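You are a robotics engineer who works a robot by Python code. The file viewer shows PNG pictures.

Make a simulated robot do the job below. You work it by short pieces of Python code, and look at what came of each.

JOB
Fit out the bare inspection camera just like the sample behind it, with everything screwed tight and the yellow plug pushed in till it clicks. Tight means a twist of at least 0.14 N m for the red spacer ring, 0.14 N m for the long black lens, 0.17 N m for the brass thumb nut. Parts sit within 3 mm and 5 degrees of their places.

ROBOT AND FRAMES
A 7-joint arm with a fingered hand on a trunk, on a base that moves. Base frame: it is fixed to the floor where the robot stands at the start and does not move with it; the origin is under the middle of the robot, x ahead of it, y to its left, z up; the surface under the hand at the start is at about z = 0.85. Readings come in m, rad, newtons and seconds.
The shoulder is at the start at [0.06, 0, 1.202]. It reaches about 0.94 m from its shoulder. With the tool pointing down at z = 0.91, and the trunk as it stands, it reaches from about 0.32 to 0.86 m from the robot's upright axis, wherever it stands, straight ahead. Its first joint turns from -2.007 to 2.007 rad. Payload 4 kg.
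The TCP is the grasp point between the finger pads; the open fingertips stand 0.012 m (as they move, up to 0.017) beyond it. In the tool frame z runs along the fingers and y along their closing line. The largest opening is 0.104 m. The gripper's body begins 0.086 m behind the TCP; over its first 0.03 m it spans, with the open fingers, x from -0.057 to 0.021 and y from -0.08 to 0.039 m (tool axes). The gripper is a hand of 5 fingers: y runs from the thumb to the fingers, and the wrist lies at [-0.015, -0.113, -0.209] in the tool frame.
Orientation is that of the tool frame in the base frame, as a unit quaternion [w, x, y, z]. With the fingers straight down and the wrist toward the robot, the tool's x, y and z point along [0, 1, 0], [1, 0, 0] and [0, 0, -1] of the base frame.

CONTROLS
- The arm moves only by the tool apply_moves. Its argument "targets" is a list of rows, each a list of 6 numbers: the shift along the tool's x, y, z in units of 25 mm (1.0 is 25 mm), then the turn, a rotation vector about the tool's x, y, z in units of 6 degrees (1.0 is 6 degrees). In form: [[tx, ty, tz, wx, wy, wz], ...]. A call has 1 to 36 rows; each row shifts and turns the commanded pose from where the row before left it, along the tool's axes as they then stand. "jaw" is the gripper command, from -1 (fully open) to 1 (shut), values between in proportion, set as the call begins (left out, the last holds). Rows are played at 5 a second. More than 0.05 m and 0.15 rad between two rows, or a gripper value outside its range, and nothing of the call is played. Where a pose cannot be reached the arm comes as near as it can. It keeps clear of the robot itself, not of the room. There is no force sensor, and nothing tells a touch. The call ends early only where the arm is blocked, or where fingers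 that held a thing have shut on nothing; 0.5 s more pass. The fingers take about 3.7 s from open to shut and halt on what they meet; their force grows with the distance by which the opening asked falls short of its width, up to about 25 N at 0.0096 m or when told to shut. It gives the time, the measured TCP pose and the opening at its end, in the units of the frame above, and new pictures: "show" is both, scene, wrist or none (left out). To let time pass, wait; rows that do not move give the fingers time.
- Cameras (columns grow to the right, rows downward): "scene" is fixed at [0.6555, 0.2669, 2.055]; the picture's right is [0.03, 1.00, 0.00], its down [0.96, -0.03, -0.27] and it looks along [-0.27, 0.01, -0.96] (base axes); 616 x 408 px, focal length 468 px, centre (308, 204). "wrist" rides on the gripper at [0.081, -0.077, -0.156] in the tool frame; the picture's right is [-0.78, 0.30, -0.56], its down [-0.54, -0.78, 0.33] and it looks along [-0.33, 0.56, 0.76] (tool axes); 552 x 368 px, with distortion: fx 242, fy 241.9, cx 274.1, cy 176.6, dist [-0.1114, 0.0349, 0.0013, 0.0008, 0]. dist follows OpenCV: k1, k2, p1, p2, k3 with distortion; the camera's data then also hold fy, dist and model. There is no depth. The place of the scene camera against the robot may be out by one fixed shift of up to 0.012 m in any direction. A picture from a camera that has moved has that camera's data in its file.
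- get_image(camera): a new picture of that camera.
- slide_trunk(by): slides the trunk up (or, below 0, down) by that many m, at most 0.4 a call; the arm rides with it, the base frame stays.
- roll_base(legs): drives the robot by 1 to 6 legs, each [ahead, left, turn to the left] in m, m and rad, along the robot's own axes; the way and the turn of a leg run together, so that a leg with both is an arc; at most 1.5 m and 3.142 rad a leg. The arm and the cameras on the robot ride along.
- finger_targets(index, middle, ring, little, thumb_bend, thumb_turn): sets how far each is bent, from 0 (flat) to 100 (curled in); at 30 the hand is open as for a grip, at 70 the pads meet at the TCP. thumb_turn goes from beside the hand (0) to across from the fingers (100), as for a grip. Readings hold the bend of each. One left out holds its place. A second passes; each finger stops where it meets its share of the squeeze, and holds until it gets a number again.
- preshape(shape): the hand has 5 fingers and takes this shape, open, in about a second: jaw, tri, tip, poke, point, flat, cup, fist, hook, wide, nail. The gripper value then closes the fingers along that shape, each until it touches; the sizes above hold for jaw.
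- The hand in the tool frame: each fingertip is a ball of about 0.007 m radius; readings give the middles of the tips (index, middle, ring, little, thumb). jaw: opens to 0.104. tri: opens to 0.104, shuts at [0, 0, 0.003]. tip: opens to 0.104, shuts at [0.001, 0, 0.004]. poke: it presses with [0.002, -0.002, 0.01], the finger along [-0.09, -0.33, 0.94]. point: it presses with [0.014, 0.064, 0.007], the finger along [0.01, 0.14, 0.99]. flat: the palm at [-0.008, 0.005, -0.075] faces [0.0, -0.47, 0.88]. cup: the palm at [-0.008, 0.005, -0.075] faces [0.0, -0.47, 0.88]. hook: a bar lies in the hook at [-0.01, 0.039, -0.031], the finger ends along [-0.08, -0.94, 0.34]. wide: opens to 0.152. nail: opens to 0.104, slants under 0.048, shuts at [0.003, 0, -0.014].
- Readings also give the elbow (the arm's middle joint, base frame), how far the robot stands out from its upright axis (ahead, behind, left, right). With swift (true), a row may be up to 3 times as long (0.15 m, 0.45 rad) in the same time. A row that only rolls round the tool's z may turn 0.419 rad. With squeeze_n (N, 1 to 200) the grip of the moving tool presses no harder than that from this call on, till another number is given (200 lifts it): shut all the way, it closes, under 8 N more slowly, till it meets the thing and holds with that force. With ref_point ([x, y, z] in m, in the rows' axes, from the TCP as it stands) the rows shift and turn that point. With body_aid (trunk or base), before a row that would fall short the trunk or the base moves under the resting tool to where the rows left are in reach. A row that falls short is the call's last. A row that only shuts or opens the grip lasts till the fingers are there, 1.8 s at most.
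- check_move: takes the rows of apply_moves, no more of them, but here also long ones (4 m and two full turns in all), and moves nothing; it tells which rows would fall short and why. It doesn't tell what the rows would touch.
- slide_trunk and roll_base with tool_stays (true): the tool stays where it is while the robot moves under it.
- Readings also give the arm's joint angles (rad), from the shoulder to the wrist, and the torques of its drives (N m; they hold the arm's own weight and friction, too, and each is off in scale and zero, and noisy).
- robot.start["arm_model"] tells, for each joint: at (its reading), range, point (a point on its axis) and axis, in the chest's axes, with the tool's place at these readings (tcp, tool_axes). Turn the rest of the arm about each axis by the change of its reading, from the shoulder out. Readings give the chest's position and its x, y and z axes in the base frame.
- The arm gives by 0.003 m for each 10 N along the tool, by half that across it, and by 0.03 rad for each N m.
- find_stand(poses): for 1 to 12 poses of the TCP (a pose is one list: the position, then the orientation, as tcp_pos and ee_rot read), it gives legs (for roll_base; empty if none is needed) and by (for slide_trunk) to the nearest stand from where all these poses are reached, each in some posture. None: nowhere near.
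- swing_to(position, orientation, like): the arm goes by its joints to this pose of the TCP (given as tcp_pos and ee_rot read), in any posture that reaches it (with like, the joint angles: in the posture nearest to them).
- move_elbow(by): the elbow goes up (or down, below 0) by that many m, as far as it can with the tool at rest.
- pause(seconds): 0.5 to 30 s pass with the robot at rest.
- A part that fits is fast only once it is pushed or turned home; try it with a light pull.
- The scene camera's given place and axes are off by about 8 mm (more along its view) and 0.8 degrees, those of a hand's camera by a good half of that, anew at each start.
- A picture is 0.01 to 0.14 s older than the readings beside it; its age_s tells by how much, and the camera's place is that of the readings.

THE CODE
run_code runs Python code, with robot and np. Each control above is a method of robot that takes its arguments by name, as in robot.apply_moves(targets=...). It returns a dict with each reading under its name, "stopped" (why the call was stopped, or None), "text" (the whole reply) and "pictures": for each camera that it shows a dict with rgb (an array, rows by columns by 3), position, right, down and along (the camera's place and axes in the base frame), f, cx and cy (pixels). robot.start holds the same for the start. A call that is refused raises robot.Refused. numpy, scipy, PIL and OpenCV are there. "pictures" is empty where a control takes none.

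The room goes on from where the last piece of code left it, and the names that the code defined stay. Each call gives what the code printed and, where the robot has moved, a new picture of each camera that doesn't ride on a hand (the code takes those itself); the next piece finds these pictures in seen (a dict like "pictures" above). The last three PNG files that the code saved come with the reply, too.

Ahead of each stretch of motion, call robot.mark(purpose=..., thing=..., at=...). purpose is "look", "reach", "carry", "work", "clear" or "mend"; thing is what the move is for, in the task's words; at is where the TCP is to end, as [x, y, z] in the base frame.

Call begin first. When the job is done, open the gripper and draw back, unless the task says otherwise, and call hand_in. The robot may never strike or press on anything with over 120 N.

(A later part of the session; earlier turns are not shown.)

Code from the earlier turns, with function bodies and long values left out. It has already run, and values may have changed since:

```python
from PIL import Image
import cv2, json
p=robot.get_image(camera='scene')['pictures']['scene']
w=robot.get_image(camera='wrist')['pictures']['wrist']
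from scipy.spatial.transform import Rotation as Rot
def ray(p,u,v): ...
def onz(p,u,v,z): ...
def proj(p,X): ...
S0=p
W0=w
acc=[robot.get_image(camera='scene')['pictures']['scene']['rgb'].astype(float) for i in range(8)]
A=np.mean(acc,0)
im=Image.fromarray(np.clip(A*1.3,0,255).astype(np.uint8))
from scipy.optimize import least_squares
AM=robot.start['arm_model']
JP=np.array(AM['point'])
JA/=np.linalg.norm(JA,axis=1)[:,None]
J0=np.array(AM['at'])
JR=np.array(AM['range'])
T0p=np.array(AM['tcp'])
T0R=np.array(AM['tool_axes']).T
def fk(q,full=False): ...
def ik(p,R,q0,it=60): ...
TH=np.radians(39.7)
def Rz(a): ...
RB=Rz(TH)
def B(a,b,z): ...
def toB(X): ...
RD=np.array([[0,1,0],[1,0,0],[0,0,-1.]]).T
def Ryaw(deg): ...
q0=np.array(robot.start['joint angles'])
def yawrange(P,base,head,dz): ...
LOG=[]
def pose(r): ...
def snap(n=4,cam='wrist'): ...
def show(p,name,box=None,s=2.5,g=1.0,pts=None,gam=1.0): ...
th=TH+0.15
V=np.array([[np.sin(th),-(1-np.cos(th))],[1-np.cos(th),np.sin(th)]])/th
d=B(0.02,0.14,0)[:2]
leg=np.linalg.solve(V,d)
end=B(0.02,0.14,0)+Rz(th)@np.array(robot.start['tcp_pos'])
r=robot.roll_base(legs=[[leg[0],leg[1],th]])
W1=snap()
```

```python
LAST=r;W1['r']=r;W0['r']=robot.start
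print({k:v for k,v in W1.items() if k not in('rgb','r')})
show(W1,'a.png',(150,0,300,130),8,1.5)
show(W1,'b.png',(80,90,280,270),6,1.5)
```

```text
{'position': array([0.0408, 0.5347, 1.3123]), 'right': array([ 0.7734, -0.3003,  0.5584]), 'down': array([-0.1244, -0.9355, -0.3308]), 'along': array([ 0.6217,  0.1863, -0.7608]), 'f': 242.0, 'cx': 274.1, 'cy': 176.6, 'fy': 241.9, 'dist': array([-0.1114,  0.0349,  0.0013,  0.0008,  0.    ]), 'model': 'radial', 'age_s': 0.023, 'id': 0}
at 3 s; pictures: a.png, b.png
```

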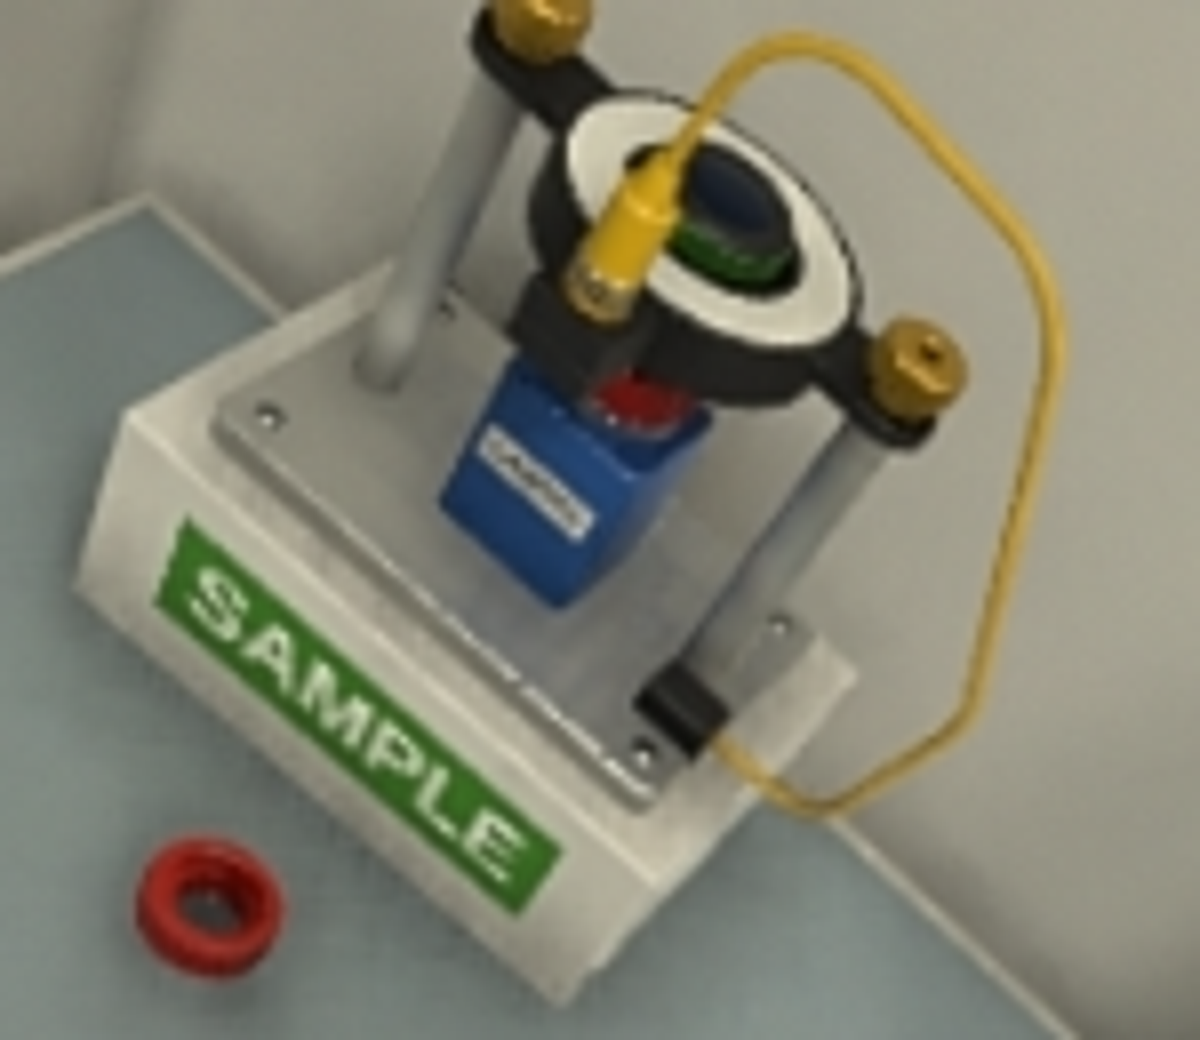

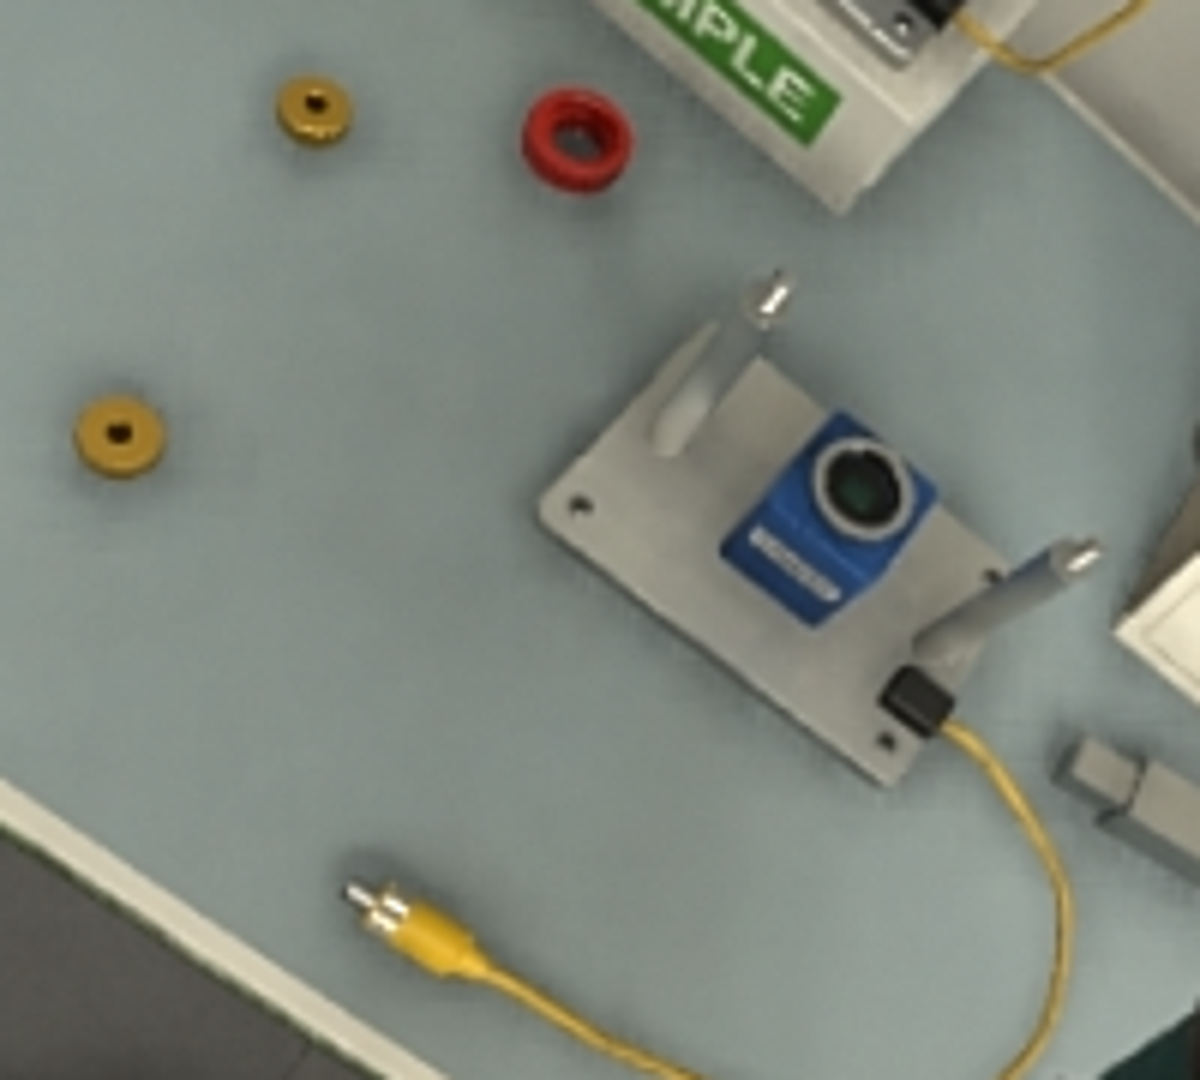

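```python
OBS=[]
def ob(p,box,s,**kw):
    for n,(X,Y) in kw.items(): OBS.append((n,p,X/s+box[0]-.5,Y/s+box[1]-.5))
S0['id']='S';W0['id']='W0'
ob(S0,(355,100),10,hFL=(900,484),hBL=(1105,682),hBR=(779,980),hFR=(572,775),mount=(903,658),tipL=(1129,432),tipR=(812,718),nut1=(989,61),plugtip=(507,197),plugend=(408,287),postL=(1113,455),postR=(800,738))
ob(S0,(480,120),10,nut2=(153,75),red=(156,358),snutL=(1048,267),snutR=(725,574),slens=(875,432),shFR=(342,637),shBR=(570,859),boxFR=(90,722),boxFRt=(187,655),tabBL=(1132,480),cable=(832,185))
ob(W1,(80,90),6,hFL=(580,505),hBR=(992,574),hFR=(886,741),mount=(864,487),tipL=(785,280),tipR=(1095,549),nut1=(119,432),nut2=(315,104),red=(579,133),plugtip=(346,888),plugend=(487,968),postL=(767,303),postR=(1072,561))
ob(W1,(150,0),8,snutR=(930,350),slens=(720,195),shFR=(645,753),shBR=(779,627),boxFR=(562,1008),boxFRt=(660,895),tabBL=(150,192))
ob(S0,(130,170),4.5,short=(586,366),light=(265,845),lsock=(224,756),earA=(367,793),earB=(166,901),mb1=(659,486),mb2=(803,360),mbt1=(724,498),mbt2=(831,404),blk1=(507,654),blk2=(551,708),lens=(924,108),crank=(1002,392))
ob(W0,(0,0),2,short=(297,477),light=(546,352),lsock=(551,396),earA=(504,348),mb2=(148,412),mb1=(291,391),mbt1=(279,314),mbt2=(157,320),blk1=(426,352),blk2=(417,317),crank=(14,304))
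ob(W1,(0,0),2.5,lens=(725,770),short=(894,901),mbt2=(934,751))
def adj(p,c,n=None):
    M=np.array([p['right'],p['down'],p['along']]).T
    U,_,Vt=np.linalg.svd(M);M=U@Vt
    if n is not None: c=c+n
    q=dict(p);q['position']=np.array(p['position'])+M@c[:3]
    M=M@Rot.from_rotvec(c[3:]).as_matrix();q['right'],q['down'],q['along']=M.T
    return q
def tri(rays):
    A=sum(np.eye(3)-np.outer(d,d) for o,d in rays);b=sum((np.eye(3)-np.outer(d,d))@o for o,d in rays)
    return np.linalg.solve(A,b)
def BA(verbose=True):
    names=[n for n in dict.fromkeys(o[0] for o in OBS) if sum(o[0]==n for o in OBS)>1]
    obs=[o for o in OBS if o[0] in names]
    pics={o[1]['id']:o[1] for o in obs};ids=[i for i in pics if i!='S']
    X0=np.array([tri([ray(p,u,v) for m,p,u,v in obs if m==n]) for n in names])
    grp={i:([names.index(o[0]) for o in obs if o[1]['id']==i],np.array([o[2:] for o in obs if o[1]['id']==i])) for i in pics}
    def un(x): return x[:6],x[6:12],x[12:12+6*len(ids)].reshape(-1,6),x[12+6*len(ids):].reshape(-1,3)
    def cams(x):
        cw,cs,N,X=un(x);return {i:(adj(pics[i],cs) if i=='S' else adj(pics[i],cw,N[ids.index(i)])) for i in pics}
    def f(x):
        cw,cs,N,X=un(x);C=cams(x)
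        res=[((proj(C[i],X[grp[i][0]])-grp[i][1])/0.35).ravel() for i in pics]
        return np.concatenate(res+[cw/np.r_[[.003]*3,[.006]*3],cs/np.r_[[.008]*3,[.01]*3],(N/np.r_[[.001]*3,[.0015]*3]).ravel()])
    s=least_squares(f,np.r_[np.zeros(12+6*len(ids)),X0.ravel()],x_scale=0.001,loss='soft_l1',f_scale=2)
    cw,cs,N,X=un(s.x);C=cams(s.x);sd=un(np.sqrt(np.diag(np.linalg.inv(s.jac.T@s.jac))))
    if verbose:
        print('cw',cw,sd[0],'\ncs',cs)
        for k,n in enumerate(names): print(n,toB(X[k]),sd[3][k],[round(float(np.linalg.norm(proj(C[p['id']],X[k])[0]-[u,v])),1) for m,p,u,v in obs if m==n])
    return cw,cs,C,dict(zip(names,X))
CW,CS,CAMS,PT=BA()
```

```text
cw [-0.0016 -0.0007 -0.0014 -0.0049 -0.0052  0.0053] [0.0027 0.0026 0.0029 0.0047 0.0043 0.0038] 
cs [-0.0016  0.0035  0.0023 -0.0067  0.0211 -0.0068]
hFL [0.5722 0.4131 0.8553] [0.0035 0.0043 0.0049] [0.1, 0.1]
hBR [0.651  0.2858 0.8562] [0.0038 0.0042 0.0046] [0.3, 0.3]
hFR [0.573  0.2847 0.8551] [0.0035 0.0039 0.0047] [0.2, 0.2]
mount [0.6116 0.3488 0.9122] [0.0035 0.0041 0.0044] [0.1, 0.1]
tipL [0.6107 0.4064 0.9717] [0.0035 0.0041 0.0041] [0.4, 0.3]
tipR [0.6104 0.2902 0.9714] [0.0034 0.0038 0.004 ] [0.4, 0.3]
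nut1 [0.4996 0.5218 0.8607] [0.0034 0.0045 0.0056] [0.1, 0.1]
plugtip [0.4383 0.3918 0.8535] [0.003  0.0037 0.0053] [0.1, 0.1]
plugend [0.4411 0.3477 0.8612] [0.003  0.0035 0.005 ] [0.2, 0.1]
postL [0.6112 0.4068 0.9569] [0.0035 0.0042 0.0042] [0.2, 0.1]
postR [0.6112 0.2906 0.9577] [0.0035 0.0038 0.0041] [0.4, 0.3]
nut2 [0.6212 0.5623 0.8603] [0.0039 0.0052 0.0051] [0.1, 0.0]
red [0.6793 0.5003 0.8609] [0.004  0.0051 0.0048] [0.1, 0.1]
snutR [0.8005 0.4469 1.0499] [0.0042 0.0049 0.0038] [0.1, 0.1]
slens [0.802  0.5072 1.0394] [0.0042 0.0051 0.0039] [0.1, 0.1]
shFR [0.7622 0.4406 0.9262] [0.0042 0.005  0.0043] [0.0, 0.0]
shBR [0.8399 0.4409 0.9253] [0.0045 0.0054 0.0044] [0.0, 0.0]
boxFR [0.7389 0.415  0.8487] [0.0042 0.0051 0.0048] [0.2, 0.2]
boxFRt [0.7396 0.4131 0.9133] [0.0041 0.0049 0.0044] [0.4, 0.3]
tabBL [0.8827 0.689  0.8452] [0.005  0.0069 0.0052] [0.1, 0.1]
short [ 0.4622 -0.1554  0.8763] [0.0036 0.003  0.0049] [0.4, 0.1, 0.5]
light [ 0.5455 -0.4487  0.8623] [0.0049 0.004  0.0051] [0.4, 0.4]
lsock [ 0.4931 -0.4385  0.8601] [0.0047 0.0039 0.0051] [0.1, 0.1]
earA [ 0.5585 -0.3933  0.8582] [0.0048 0.0039 0.005 ] [0.4, 0.4]
mb1 [ 0.5385 -0.1654  0.8575] [0.004  0.0033 0.0054] [0.9, 0.4]
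mb2 [ 0.5367 -0.0591  0.8569] [0.0037 0.0033 0.0056] [0.1, 0.0]
mbt1 [ 0.5744 -0.1506  0.9484] [0.0039 0.0033 0.0045] [0.4, 0.2]
mbt2 [ 0.5737 -0.0757  0.9501] [0.0036 0.0033 0.0042] [0.5, 0.1, 0.4]
blk1 [ 0.5548 -0.2883  0.8819] [0.0044 0.0035 0.0049] [0.0, 0.0]
blk2 [ 0.5925 -0.2881  0.8807] [0.0045 0.0036 0.0048] [0.3, 0.2]
lens [0.4767 0.0859 0.892 ] [0.0032 0.0031 0.0045] [0.0, 0.0]
crank [0.6261 0.0118 0.8683] [0.0039 0.0037 0.005 ] [0.2, 0.1]
at 3 s; pictures: none, as the robot has not moved
```

```python
robot.mark(purpose='reach',thing='red spacer ring',at=B(0.679,0.500,0.863).tolist())
r=robot.preshape(shape='tri');LAST=r;print(r['text'])
_snap=snap
def snap(n=4,cam='wrist'):
    p=_snap(n,cam);p['r']=LAST;return p
W2=snap();show(W2,'a.png',g=1.4,gam=0.7)
S1=snap(4,'scene');show(S1,'b.png',(360,0,480,130),8,1.3,gam=0.7)
print(W2['position'])
```

```text
clock: 3.6
tcp_pos: [0.1533, 0.5384, 1.154]
ee_rot: [0.001, 0.359, 0.933, 0.0]
finger_gap: 0.1022
shape: tri
bend: [31.0, 30.0, 92.0, 91.0, 30.0, 97.0]
fingertips: [[0.0091, 0.0581, 0.0022], [-0.0087, 0.0587, 0.004], [-0.0249, -0.007, -0.0503], [-0.0368, -0.0091, -0.0534], [0.0002, -0.0587, 0.0023]]
joint angles: [-0.332, 0.026, -0.009, 2.112, -0.48, 0.428, 0.703]
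joint torques: [-0.42, -6.59, 0.69, -8.09, -0.19, -0.69, -0.02]
elbow: [-0.0299, 0.1716, 1.5531]
trunk travel left (down, up): [-0.782, 0.208]
robot x, y, heading: [-0.0743, 0.1186, 0.842]
stands out: [0.539, 0.276, 0.276, 0.276]
chest position: [-0.074, 0.1205, 1.2023]
chest axes: [[0.6702, 0.7422, -0.0007], [-0.7422, 0.6702, -0.0009], [-0.0002, 0.0011, 1.0]]
[0.0403 0.535  1.3123]
at 4 s; pictures: scene, a.png, b.png
```

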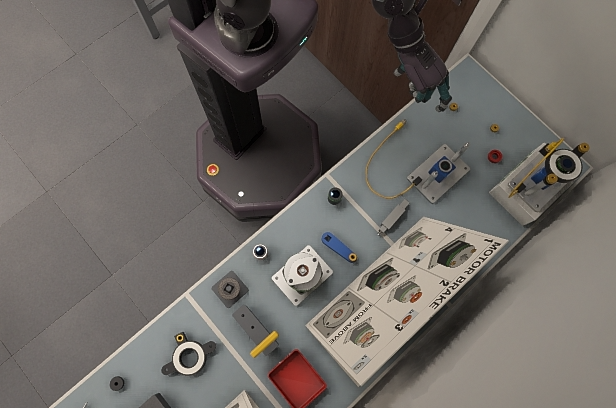

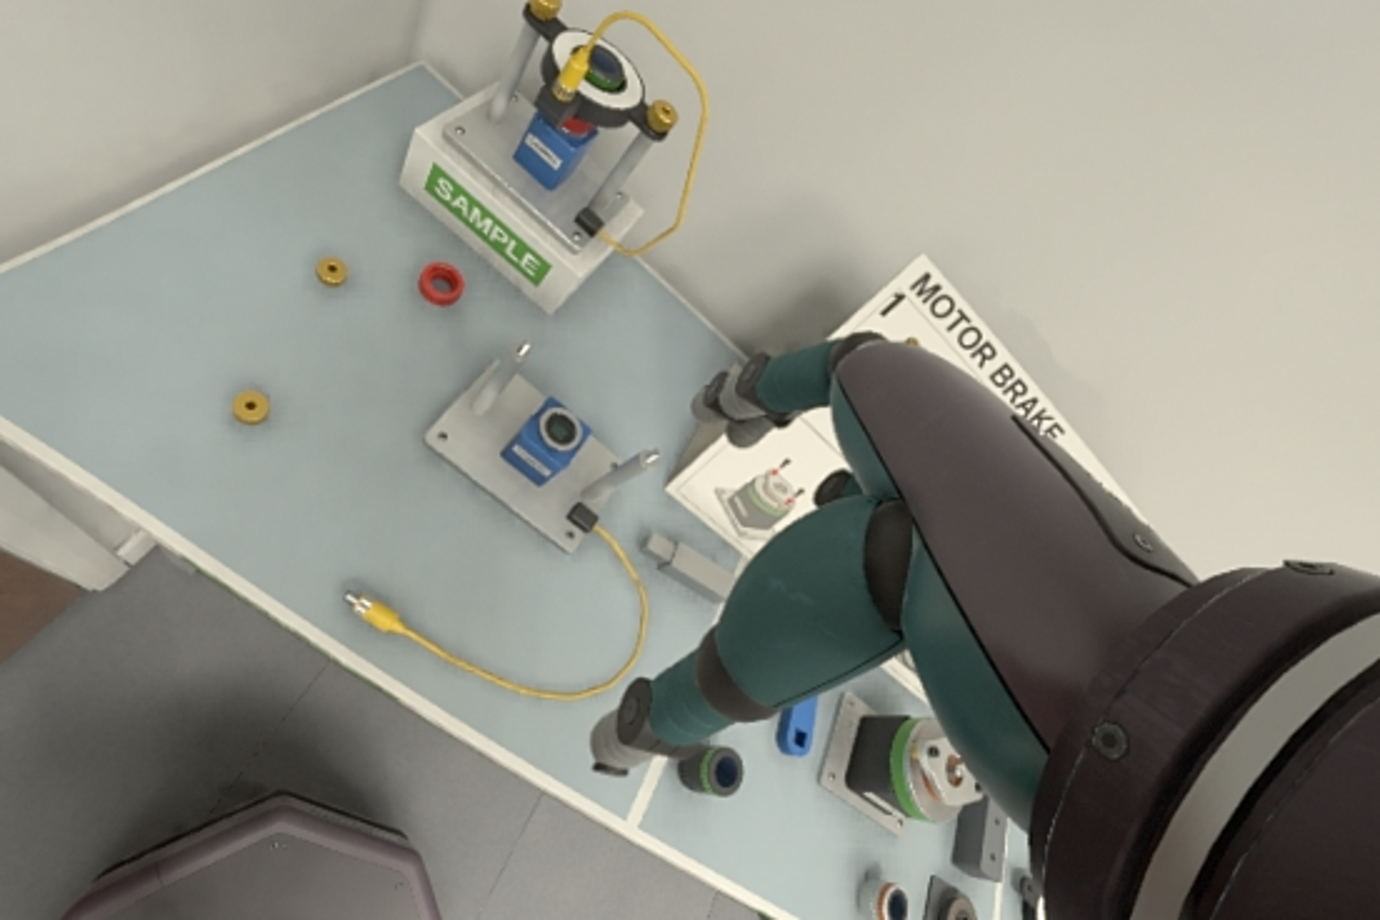

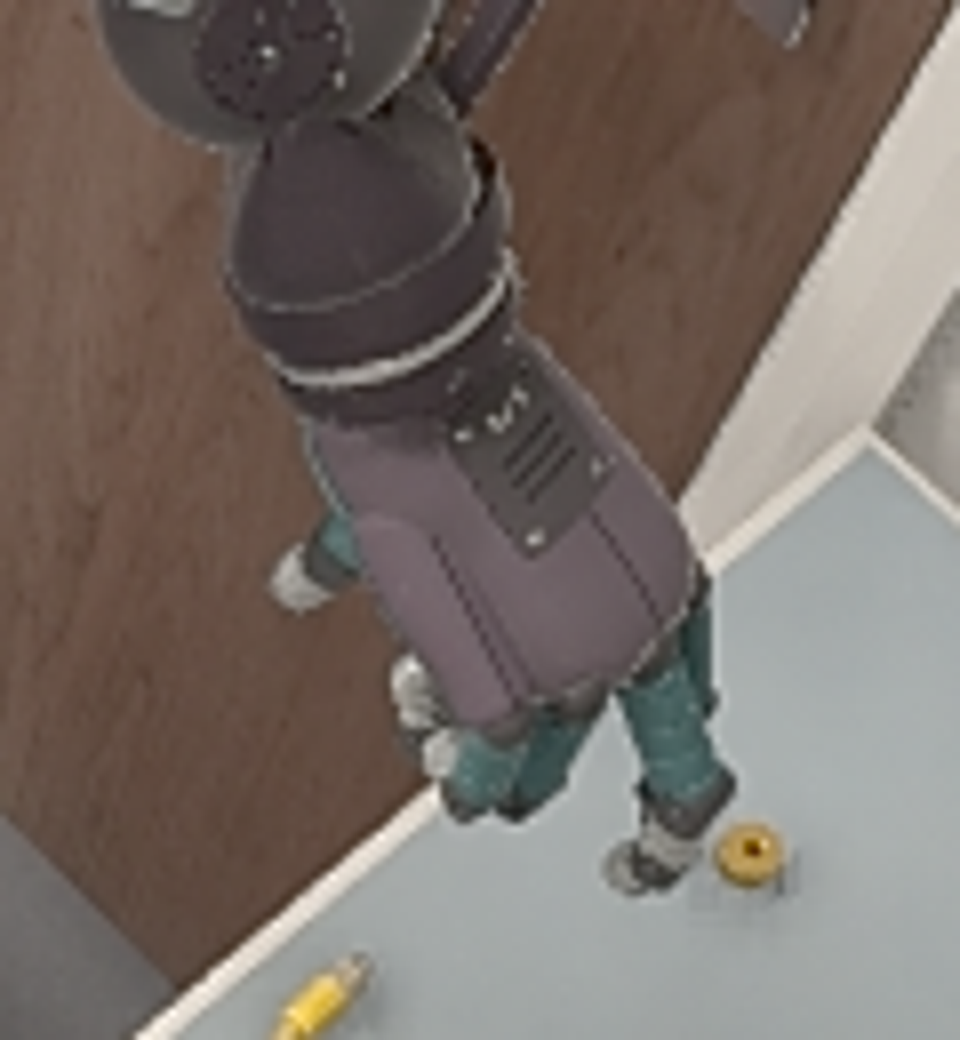

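```python
Pp,Rr=pose(LAST)
Sa=adj(S1,CS);Wa=adj(W2,CW)
def tray(p,box,s,X,Y):
    o,d=ray(p,X/s+box[0]-.5,Y/s+box[1]-.5);return Rr.T@(o-Pp),Rr.T@d
tips=np.array(LAST['fingertips'])
print((proj(Sa,Pp+tips@Rr.T)-[360-.5,-.5])*8)
print((proj(Wa,Pp+tips@Rr.T)+.5)*2.5)
for n,(X,Y,x) in dict(mtip=(625,870,-.009),mDIP=(660,865,-.01),mPIP=(692,800,-.011),mMCP=(640,665,-.012),rPIP=(520,795,-.029),rMCP=(578,690,-.031),lPIP=(470,790,-.044),lMCP=(500,710,-.048),ltip=(412,680,-.037),thumb=(295,585,0)).items():
    o,d=tray(Sa,(360,0),8,X,Y);print(n,o+d*(x-o[0])/d[0],d)
for n,(X,Y,x) in dict(itip=(710,405,.009),iDIP=(718,388,.017),iPIP=(755,378,.02),iMCP=(860,360,.018),tIP=(632,705,.009),tMCP=(715,675,.012),tCMC=(885,560,.018)).items():
    o,d=tray(Wa,(0,0),2.5,X,Y);print(n,o+d*(x-o[0])/d[0])
show(W2,'a.png',(120,95,195,130),16,1.5)
show(W2,'b.png',(260,285,310,330),16,1.5,gam=.7)
print(np.linalg.norm(PT['red']-Wa['position']))
```

```text
[[666.0977 802.6757]
 [626.8662 852.6474]
 [443.8744 642.3208]
 [412.1522 662.573 ]
 [300.6364 569.9375]]
[[712.2111 403.345 ]
 [745.5551 429.5949]
 [858.5884 581.7313]
 [895.7346 606.2729]
 [621.0667 738.6637]]
mtip [-0.009   0.0608  0.0109] [ 0.5173 -0.071   0.8528]
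mDIP [-0.01    0.0681 -0.0028] [ 0.5226 -0.0649  0.8501]
mPIP [-0.011   0.0661 -0.0375] [ 0.5368 -0.0687  0.8409]
mMCP [-0.012   0.0374 -0.0729] [ 0.5508 -0.0995  0.8287]
rPIP [-0.029   0.0299 -0.021 ] [ 0.5154 -0.1034  0.8507]
rMCP [-0.031   0.0305 -0.0779] [ 0.5391 -0.1079  0.8353]
lPIP [-0.044   0.0209 -0.0336] [ 0.5094 -0.1141  0.8529]
lMCP [-0.048   0.0193 -0.0777] [ 0.5259 -0.1204  0.842 ]
ltip [-0.037  -0.0072 -0.0473] [ 0.5186 -0.1425  0.8431]
thumb [ 0.     -0.0586  0.0096] [ 0.5167 -0.18    0.837 ]
itip [0.009  0.0581 0.0038]
iDIP [ 0.017   0.0504 -0.0151]
iPIP [ 0.02    0.0368 -0.0431]
iMCP [ 0.018   0.021  -0.0837]
tIP [ 0.009  -0.0524 -0.0145]
tMCP [ 0.012  -0.0468 -0.0515]
tCMC [ 0.018  -0.0325 -0.0983]
0.5580023230306373
at 4 s; pictures: a.png, b.png
```

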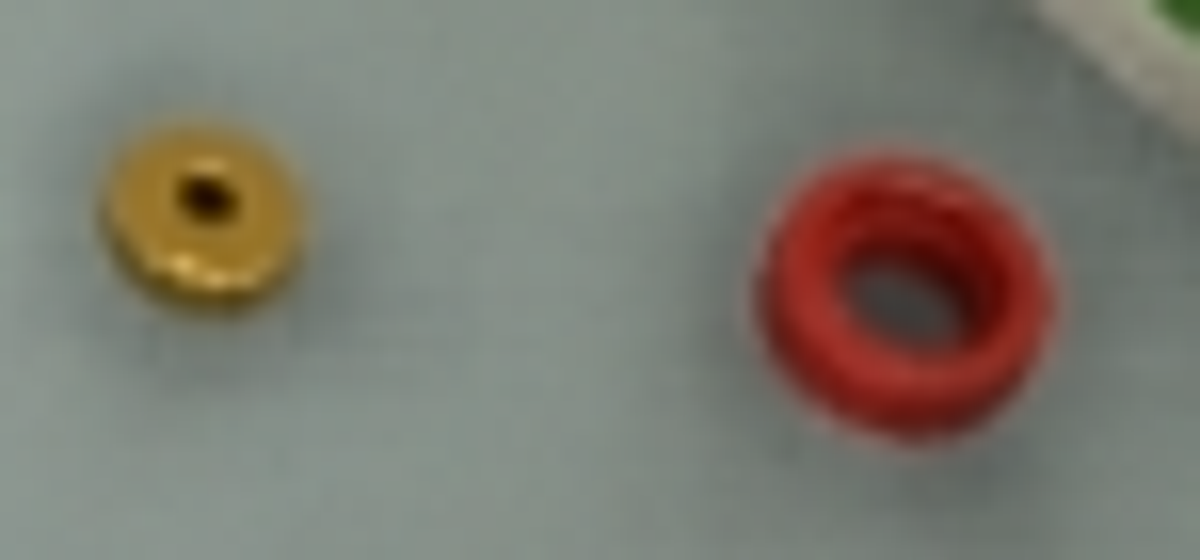

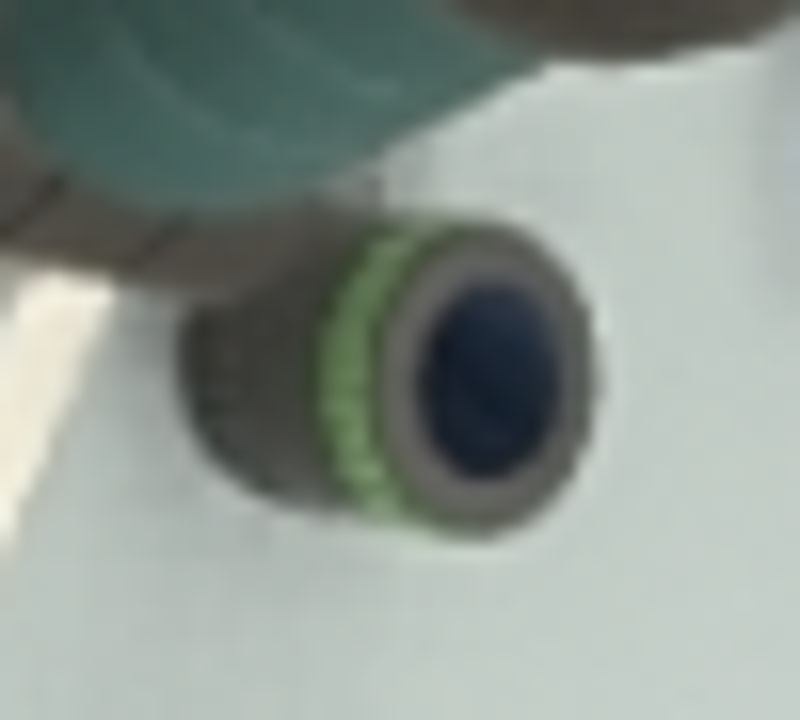

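```python
from scipy.interpolate import CubicSpline,PchipInterpolator
from scipy.spatial.transform import Slerp
def Rt(yaw,ty=0,tx=0): return Ryaw(yaw)@Rot.from_rotvec([0,-np.radians(ty),0]).as_matrix()@Rot.from_rotvec([np.radians(tx),0,0]).as_matrix()
print('little side height at tilt 10',(Rt(0,10)@[-.044,0,0])[2])
def jawof(g): return float(np.clip(1-2*g/0.104,-1,1))
def handsph(gap):
    h=gap/2+.007;pip=0.042+(h-.024)*0.46;tm=-0.03-(h-.024)*.5
    ch=[[(.009,h,.005,.007),(.011,h+.008,-.007,.008),(.013,pip,-.03,.009),(.013,.025,-.075,.012)],
        [(-.009,h,.006,.007),(-.01,h+.008,-.006,.008),(-.011,pip,-.029,.009),(-.012,.026,-.075,.013)],
        [(-.025,-.007,-.05,.007),(-.027,-.002,-.036,.008),(-.029,.025,-.026,.009),(-.031,.024,-.078,.012)],
        [(-.037,-.009,-.053,.007),(-.04,-.004,-.041,.008),(-.044,.017,-.036,.008),(-.047,.014,-.08,.012),(-.04,-.04,-.12,.018)],
        [(0,-h,.004,.007),(0,(tm-h)/2-.002,-.02,.009),(0,tm,-.05,.012),(0,-.035,-.095,.02)],
        [(-.002,.015,-.085,.018),(-.005,-.05,-.125,.026)],[(-.03,.012,-.085,.018),(-.025,-.05,-.125,.026)],
        [(-.015,-.062,-.141,.04),(-.015,-.113,-.209,.045)],[(.02,-.08,-.165,.01),(.081,-.08,-.162,.022)]]
    S=[]
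    for c in ch:
        c=np.array(c)
        for i in range(len(c)-1): S+=list(np.linspace(c[i],c[i+1],6))
    return np.array(S)
def dbox(lo,hi):
    lo,hi=np.array(lo),np.array(hi)
    def f(X):
        q=np.abs(X-(lo+hi)/2)-(hi-lo)/2;return np.linalg.norm(np.maximum(q,0),axis=1)+np.minimum(q.max(1),0)
    return f
def dcyl(c,r,z0,z1):
    def f(X):
        q=np.c_[np.linalg.norm(X[:,:2]-c,axis=1)-r,np.abs(X[:,2]-(z0+z1)/2)-(z1-z0)/2];return np.linalg.norm(np.maximum(q,0),axis=1)+np.minimum(q.max(1),0)
    return f
def dposter(X):
    o=np.array([.67,0,.85]);u=np.array([.15,0,.30]);L=np.linalg.norm(u);u/=L;n=np.array([-u[2],0,u[0]])
    return dbox([0,-.19,-.1],[L,.23,0])(np.c_[(X-o)@u,X[:,1],(X-o)@n])
ENV=dict(table=dbox([.405,-1,0],[.88,.69,.849]),box=dbox([.739,.414,.8],[.865,.6,.92]),samp=dbox([.76,.435,.9],[.84,.58,1.052]),ssock=dbox([.737,.495,1.01],[.76,.52,1.1]),scable=dbox([.745,.37,.93],[.78,.51,1.15]),
 postL=dcyl([.611,.4066],.0062,.85,.958),postR=dcyl([.611,.2904],.0062,.85,.958),studL=dcyl([.611,.4066],.003,.85,.973),studR=dcyl([.611,.2904],.003,.85,.973),body=dbox([.59,.328,.85],[.632,.37,.908]),poster=dposter,wall=dbox([-1,.71,0],[1,.9,2]),brake=dbox([.53,-.17,.85],[.625,-.055,.96]),key=dbox([.54,-.33,.85],[.68,-.245,1.0]))
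def clear(path,gap,n=5):
    S=handsph(gap);out={}
    for k,(P,R) in enumerate(path):
        X=toB(P+S[:,:3]@R.T)
        for nm,f in ENV.items():
            d=f(X)-S[:,3];i=d.argmin()
            if nm not in out or d[i]<out[nm][0]: out[nm]=(round(float(d[i]),4),k,S[i,:3].round(3).tolist())
    for nm,v in sorted(out.items(),key=lambda t:t[1][0])[:n]: print('  clear',nm,v)
CMD=[np.array([0.1535,0.5382,1.1548]),Rz(0.8363)@RD]
def plan(wps,v=0.04,w=0.13,start=None,ease=True,nmin=1):
    K=[tuple(start or CMD)]+[(np.array(p,float),R) for p,R in wps]
    L=[max(np.linalg.norm(K[i+1][0]-K[i][0])/v,Rot.from_matrix(K[i][1].T@K[i+1][1]).magnitude()/w,1e-3) for i in range(len(K)-1)]
    s=np.r_[0,np.cumsum(L)];fp=PchipInterpolator(s,np.array([k[0] for k in K]));fr=Slerp(s,Rot.from_matrix([k[1] for k in K]))
    n=max(nmin,int(np.ceil(s[-1]+(1 if ease and s[-1]>1.5 else 0))))
    while True:
        wt=np.ones(n)
        if ease and n>2: wt[0]=.55;wt[-1]=.45
        t=np.minimum(np.cumsum(wt)/wt.sum()*s[-1],s[-1]);path=list(zip(fp(t),fr(t).as_matrix()))
        rw=np.array(rows(path,K[0]))
        if np.linalg.norm(rw[:,:3],axis=1).max()*.025<.049 and np.linalg.norm(rw[:,3:],axis=1).max()*np.radians(6)<max(.149,w*1.05): return path
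        n+=1
def rows(path,start=None):
    P,R=start or CMD;out=[]
    for p,r_ in path:
        out.append(np.r_[R.T@(p-P)/.025,Rot.from_matrix(R.T@r_).as_rotvec()/np.radians(6)].round(6).tolist());P,R=p,r_
    return out
HIST=[]
def rep(r):
    P,R=pose(r)
    print('t',r['clock'],'stop',r['stopped'],'tcpB',toB(P),'err mm',(toB(P-CMD[0])*1000).round(1),'rot deg',np.degrees(toB(Rot.from_matrix(R@CMD[1].T).as_rotvec())).round(2),'gap',r['finger_gap'])
    print('   tips',[r['fingertips'][i] for i in(0,1,4)],'q',r['joint angles'],'tau',r['joint torques'],'cz',r['chest position'][2])
def run(path,quiet=False,**kw):
    global LAST,CMD
    for i in range(0,len(path),36):
        pp=path[i:i+36];r=robot.apply_moves(targets=rows(pp),**kw);LAST=r;CMD=list(pp[-1]);HIST.append((CMD[0].copy(),CMD[1].copy(),r))
        if r['stopped']: print(r['text']);break
    if not quiet or r['stopped']: rep(r)
    return r
def go(wps,v=0.04,w=0.13,nmin=1,**kw): return run(plan(wps,v,w,nmin=nmin),**kw)
def hold(n=1,**kw): return run([tuple(CMD)]*n,**kw)
Rg=Rt(35,10)
path=plan([(B(.62,.485,1.02),Rt(30,8)),(B(.668,.498,.915),Rg)])
print(len(path));clear(path,.07)
clear([(B(.679,.5,.865),Rg)],.054)
print(robot.check_move(targets=rows(path))['text'])
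for y in (55,45,30,0,-20,-45,-60,-70):
    print(y);clear([(B(.611,.3485,.924),Rt(y,10))],.05,2)
```

```text
little side height at tilt 10 0.007640519817344934
11
  clear box (0.0171, 10, [-0.01, 0.05, -0.006])
  clear scable (0.0248, 10, [-0.01, 0.05, -0.011])
  clear ssock (0.0296, 10, [-0.031, 0.024, -0.078])
  clear samp (0.038, 10, [-0.01, 0.05, -0.006])
  clear table (0.0525, 10, [0.009, 0.042, 0.005])
  clear table (0.0025, 0, [0.009, 0.034, 0.005])
  clear box (0.0095, 0, [-0.011, 0.047, -0.029])
  clear scable (0.0235, 0, [-0.046, 0.015, -0.062])
  clear samp (0.0308, 0, [-0.011, 0.047, -0.029])
  clear studL (0.0321, 0, [-0.015, -0.062, -0.141])
every row is in reach
fingertips at the last pose, as now bent (base frame): [[0.203, 0.866, 0.91], [0.221, 0.863, 0.912], [0.209, 0.797, 0.969], [0.22, 0.792, 0.974], [0.181, 0.751, 0.913]]
55
  clear postL (-0.0005, 0, [0.013, 0.042, -0.039])
  clear studL (0.0024, 0, [0.013, 0.042, -0.039])
45
  clear body (0.0047, 0, [0.009, 0.032, 0.005])
  clear postL (0.0059, 0, [0.013, 0.042, -0.039])
30
  clear body (0.003, 0, [0.009, 0.032, 0.005])
  clear studL (0.0146, 0, [0.013, 0.033, -0.057])
0
  clear body (0.0075, 0, [0.009, 0.032, 0.005])
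  clear postR (0.0132, 0, [-0.042, 0.009, -0.038])
-20
  clear body (0.006, 0, [-0.009, 0.032, 0.006])
  clear postR (0.0067, 0, [-0.044, 0.017, -0.036])
-45
  clear body (0.005, 0, [0.009, 0.032, 0.005])
  clear postR (0.0082, 0, [-0.029, 0.025, -0.026])
-60
  clear body (0.0032, 0, [0.009, 0.032, 0.005])
  clear postR (0.0083, 0, [-0.011, 0.043, -0.02])
-70
  clear postR (0.0015, 0, [-0.011, 0.046, -0.029])
  clear studR (0.0047, 0, [-0.011, 0.046, -0.029])
at 4 s; pictures: scene
```

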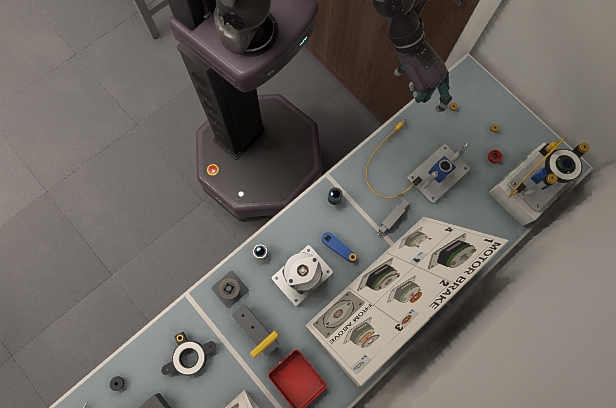

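```python
run(path[:5],jaw=jawof(.056));W3=snap();show(W3,'a.png',g=1.5)
run(path[5:]);W4=snap();show(W4,'b.png',g=1.5)
```

```text
t 5.9 stop None tcpB [0.577  0.4431 1.0804] err mm [-0.6 -2.6  1. ] rot deg [-0.1  -0.07  0.2 ] gap 0.0544
   tips [[0.0093, 0.0351, 0.0042], [-0.0093, 0.035, 0.0025], [-0.0005, -0.0351, 0.0034]] q [-0.412, 0.555, 0.033, 1.658, -0.623, 0.351, 0.681] tau [-0.23, -15.03, 0.83, -7.44, -0.14, -0.63, 0.0] cz 1.201
t 7.7 stop None tcpB [0.6665 0.4949 0.9148] err mm [-1.5 -3.1 -0.2] rot deg [-0.01  0.07  0.06] gap 0.0544
   tips [[0.0093, 0.0351, 0.0042], [-0.0093, 0.035, 0.0025], [-0.0005, -0.0351, 0.0034]] q [-0.391, 1.089, 0.037, 1.237, -0.696, 0.197, 0.513] tau [-0.88, -19.86, 0.5, -7.03, -0.17, -0.69, 0.09] cz 1.2014
at 8 s; pictures: scene, a.png, b.png
```

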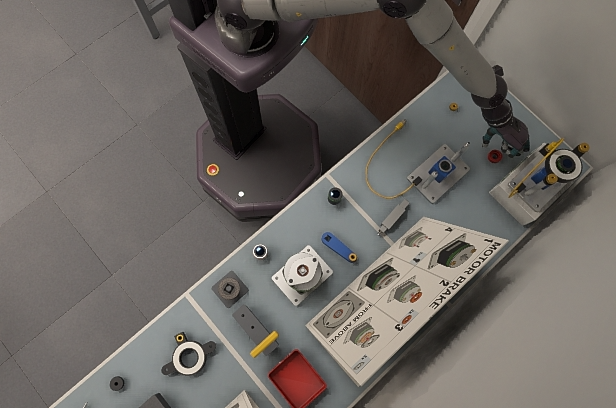

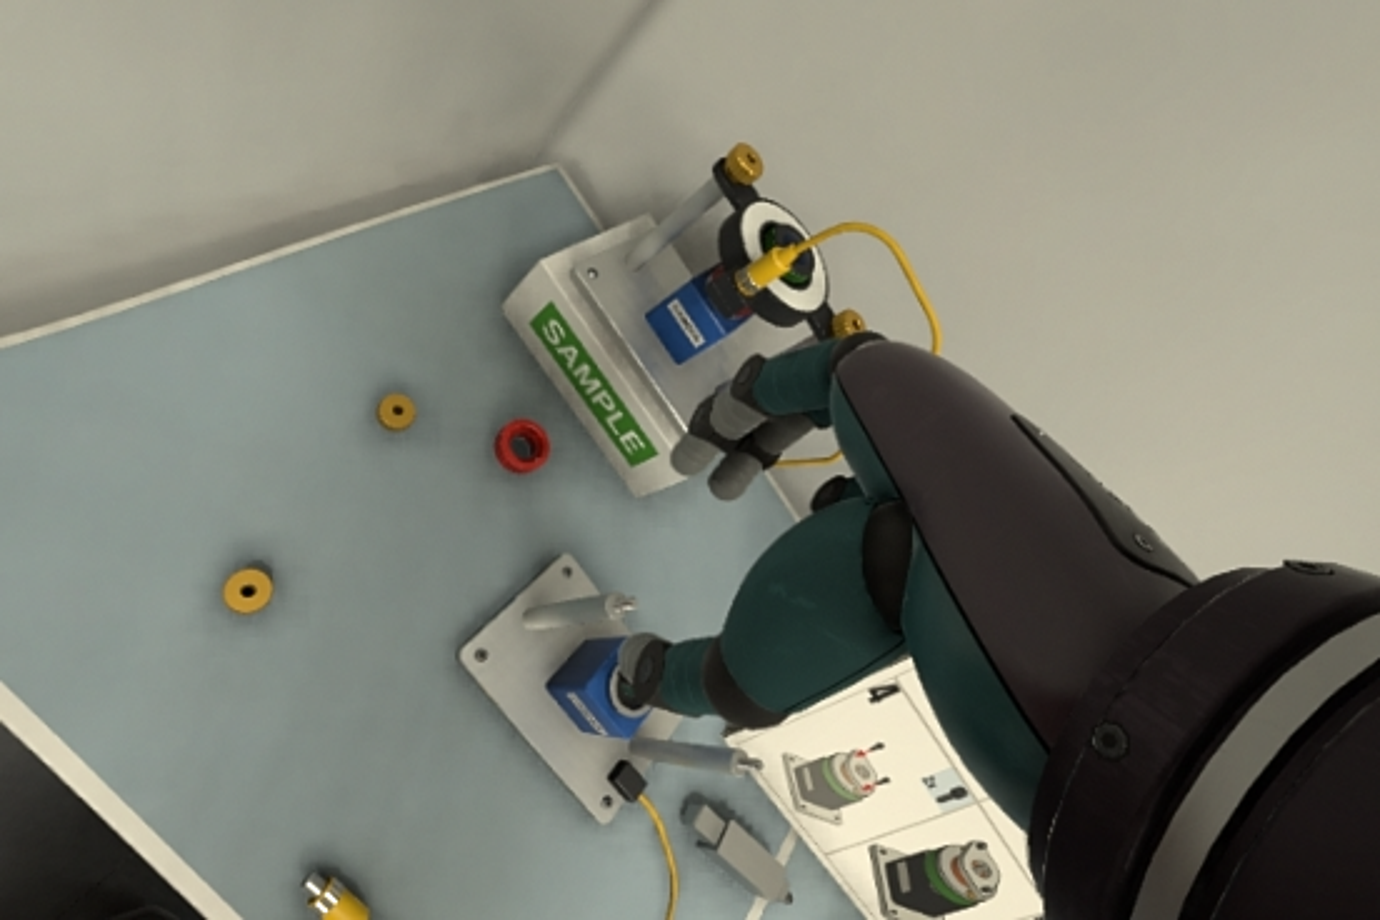

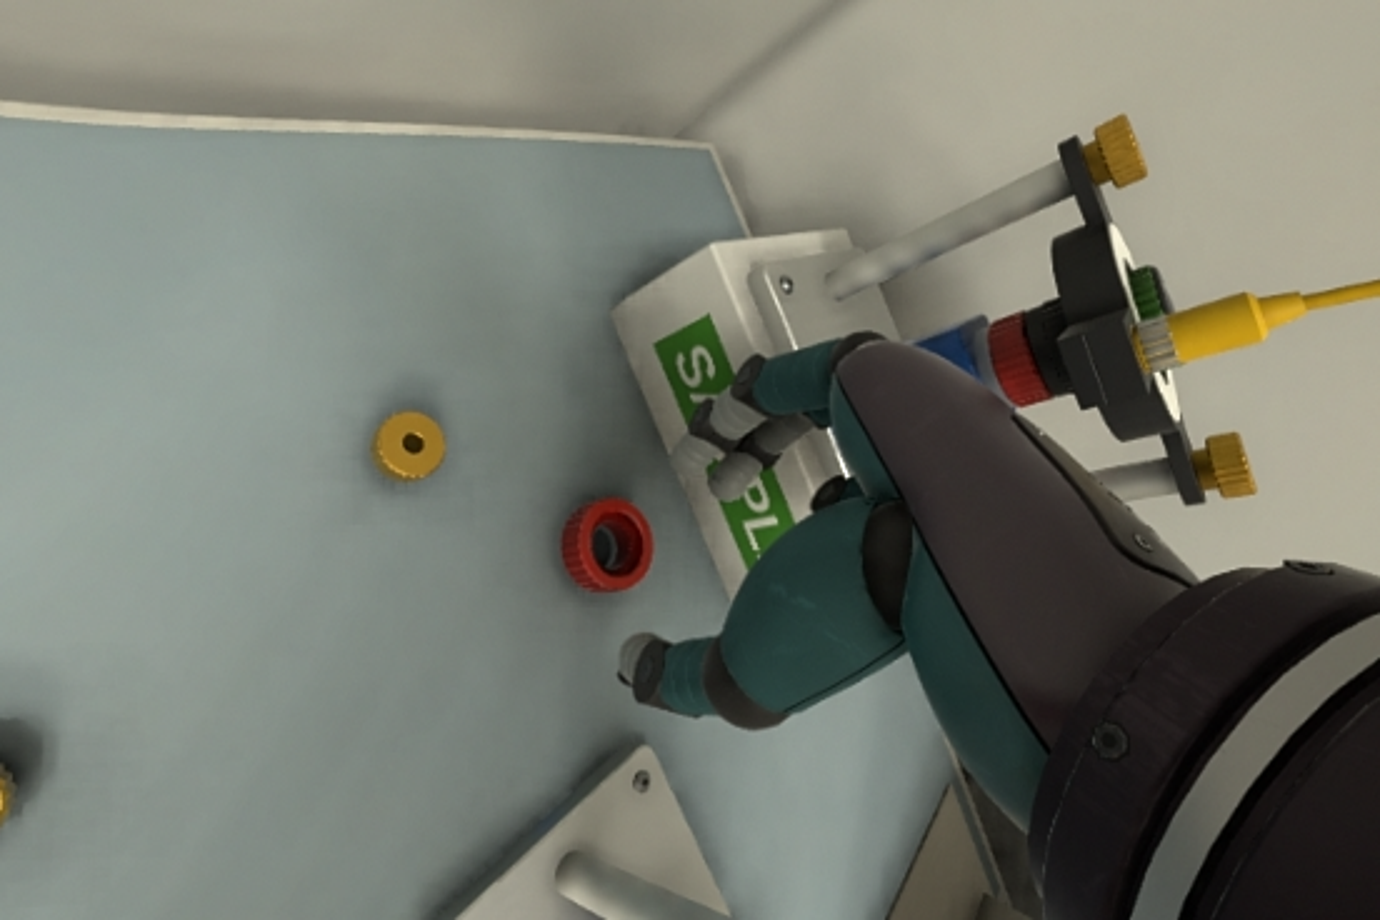

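```python
MONT=[]
def montage(items,name='a.png',h=10,s=12,cols=5,g=1.5,gam=.85):
    MONT.clear();tiles=[]
    for p,n in items:
        u,v=proj(adj(p,CS if 'dist' not in p else CW),PT[n])[0];box=(int(u)-h,int(v)-h,int(u)+h,int(v)+h)
        t=show(p,None,box,s,g,gam=gam).copy();cv2.putText(t,f"{len(MONT)} {p['id']} {n}",(3,14),0,.5,(255,255,0),1);t[0]=255;t[:,0]=255
        MONT.append((p,n,box,s,(len(MONT)%cols)*2*h*s,(len(MONT)//cols)*2*h*s));tiles.append(t)
    while len(tiles)%cols: tiles.append(tiles[0]*0)
    Image.fromarray(np.vstack([np.hstack(tiles[i:i+cols]) for i in range(0,len(tiles),cols)])).save(name)
def pick(d):
    for i,(X,Y) in d.items():
        p,n,box,s,ox,oy=MONT[i];ob(p,box,s,**{n:(X-ox,Y-oy)})
PT['hBL']=B(.650,.413,.856);PT['shFL']=B(.762,.569,.926);PT['snutL']=B(.801,.563,1.05)
montage([(W3,n) for n in 'hFL hBL hFR nut1 nut2 tipL tipR shFL snutL tabBL plugtip boxFR'.split()]+[(W4,n) for n in 'hBL nut2 shFL tabBL'.split()]+[(W1,'shFL')])
show(W4,'b.png',(135,150,285,250),9,1.5)
show(W4,'c.png',(370,35,552,215),7,1.5,gam=.7)
for p in(W0,W1,W2,W3,W4):
    P,R=pose(p['r']);print(R.T@(p['position']-P),R.T@p['along'],R.T@p['right'])
```

```text
[ 0.0805 -0.0768 -0.1544] [-0.335   0.5543  0.762 ] [-0.7764  0.2958 -0.5565]
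[ 0.0813 -0.0781 -0.1585] [-0.335   0.5544  0.7618] [-0.7763  0.296  -0.5567]
[ 0.0813 -0.0782 -0.1585] [-0.3351  0.5546  0.7617] [-0.7759  0.2962 -0.557 ]
[ 0.0816 -0.0763 -0.1562] [-0.3333  0.5565  0.7611] [-0.7762  0.2963 -0.5565]
[ 0.0819 -0.0781 -0.1551] [-0.3328  0.558   0.7601] [-0.7758  0.2962 -0.5571]
at 8 s; pictures: a.png, b.png, c.png
```

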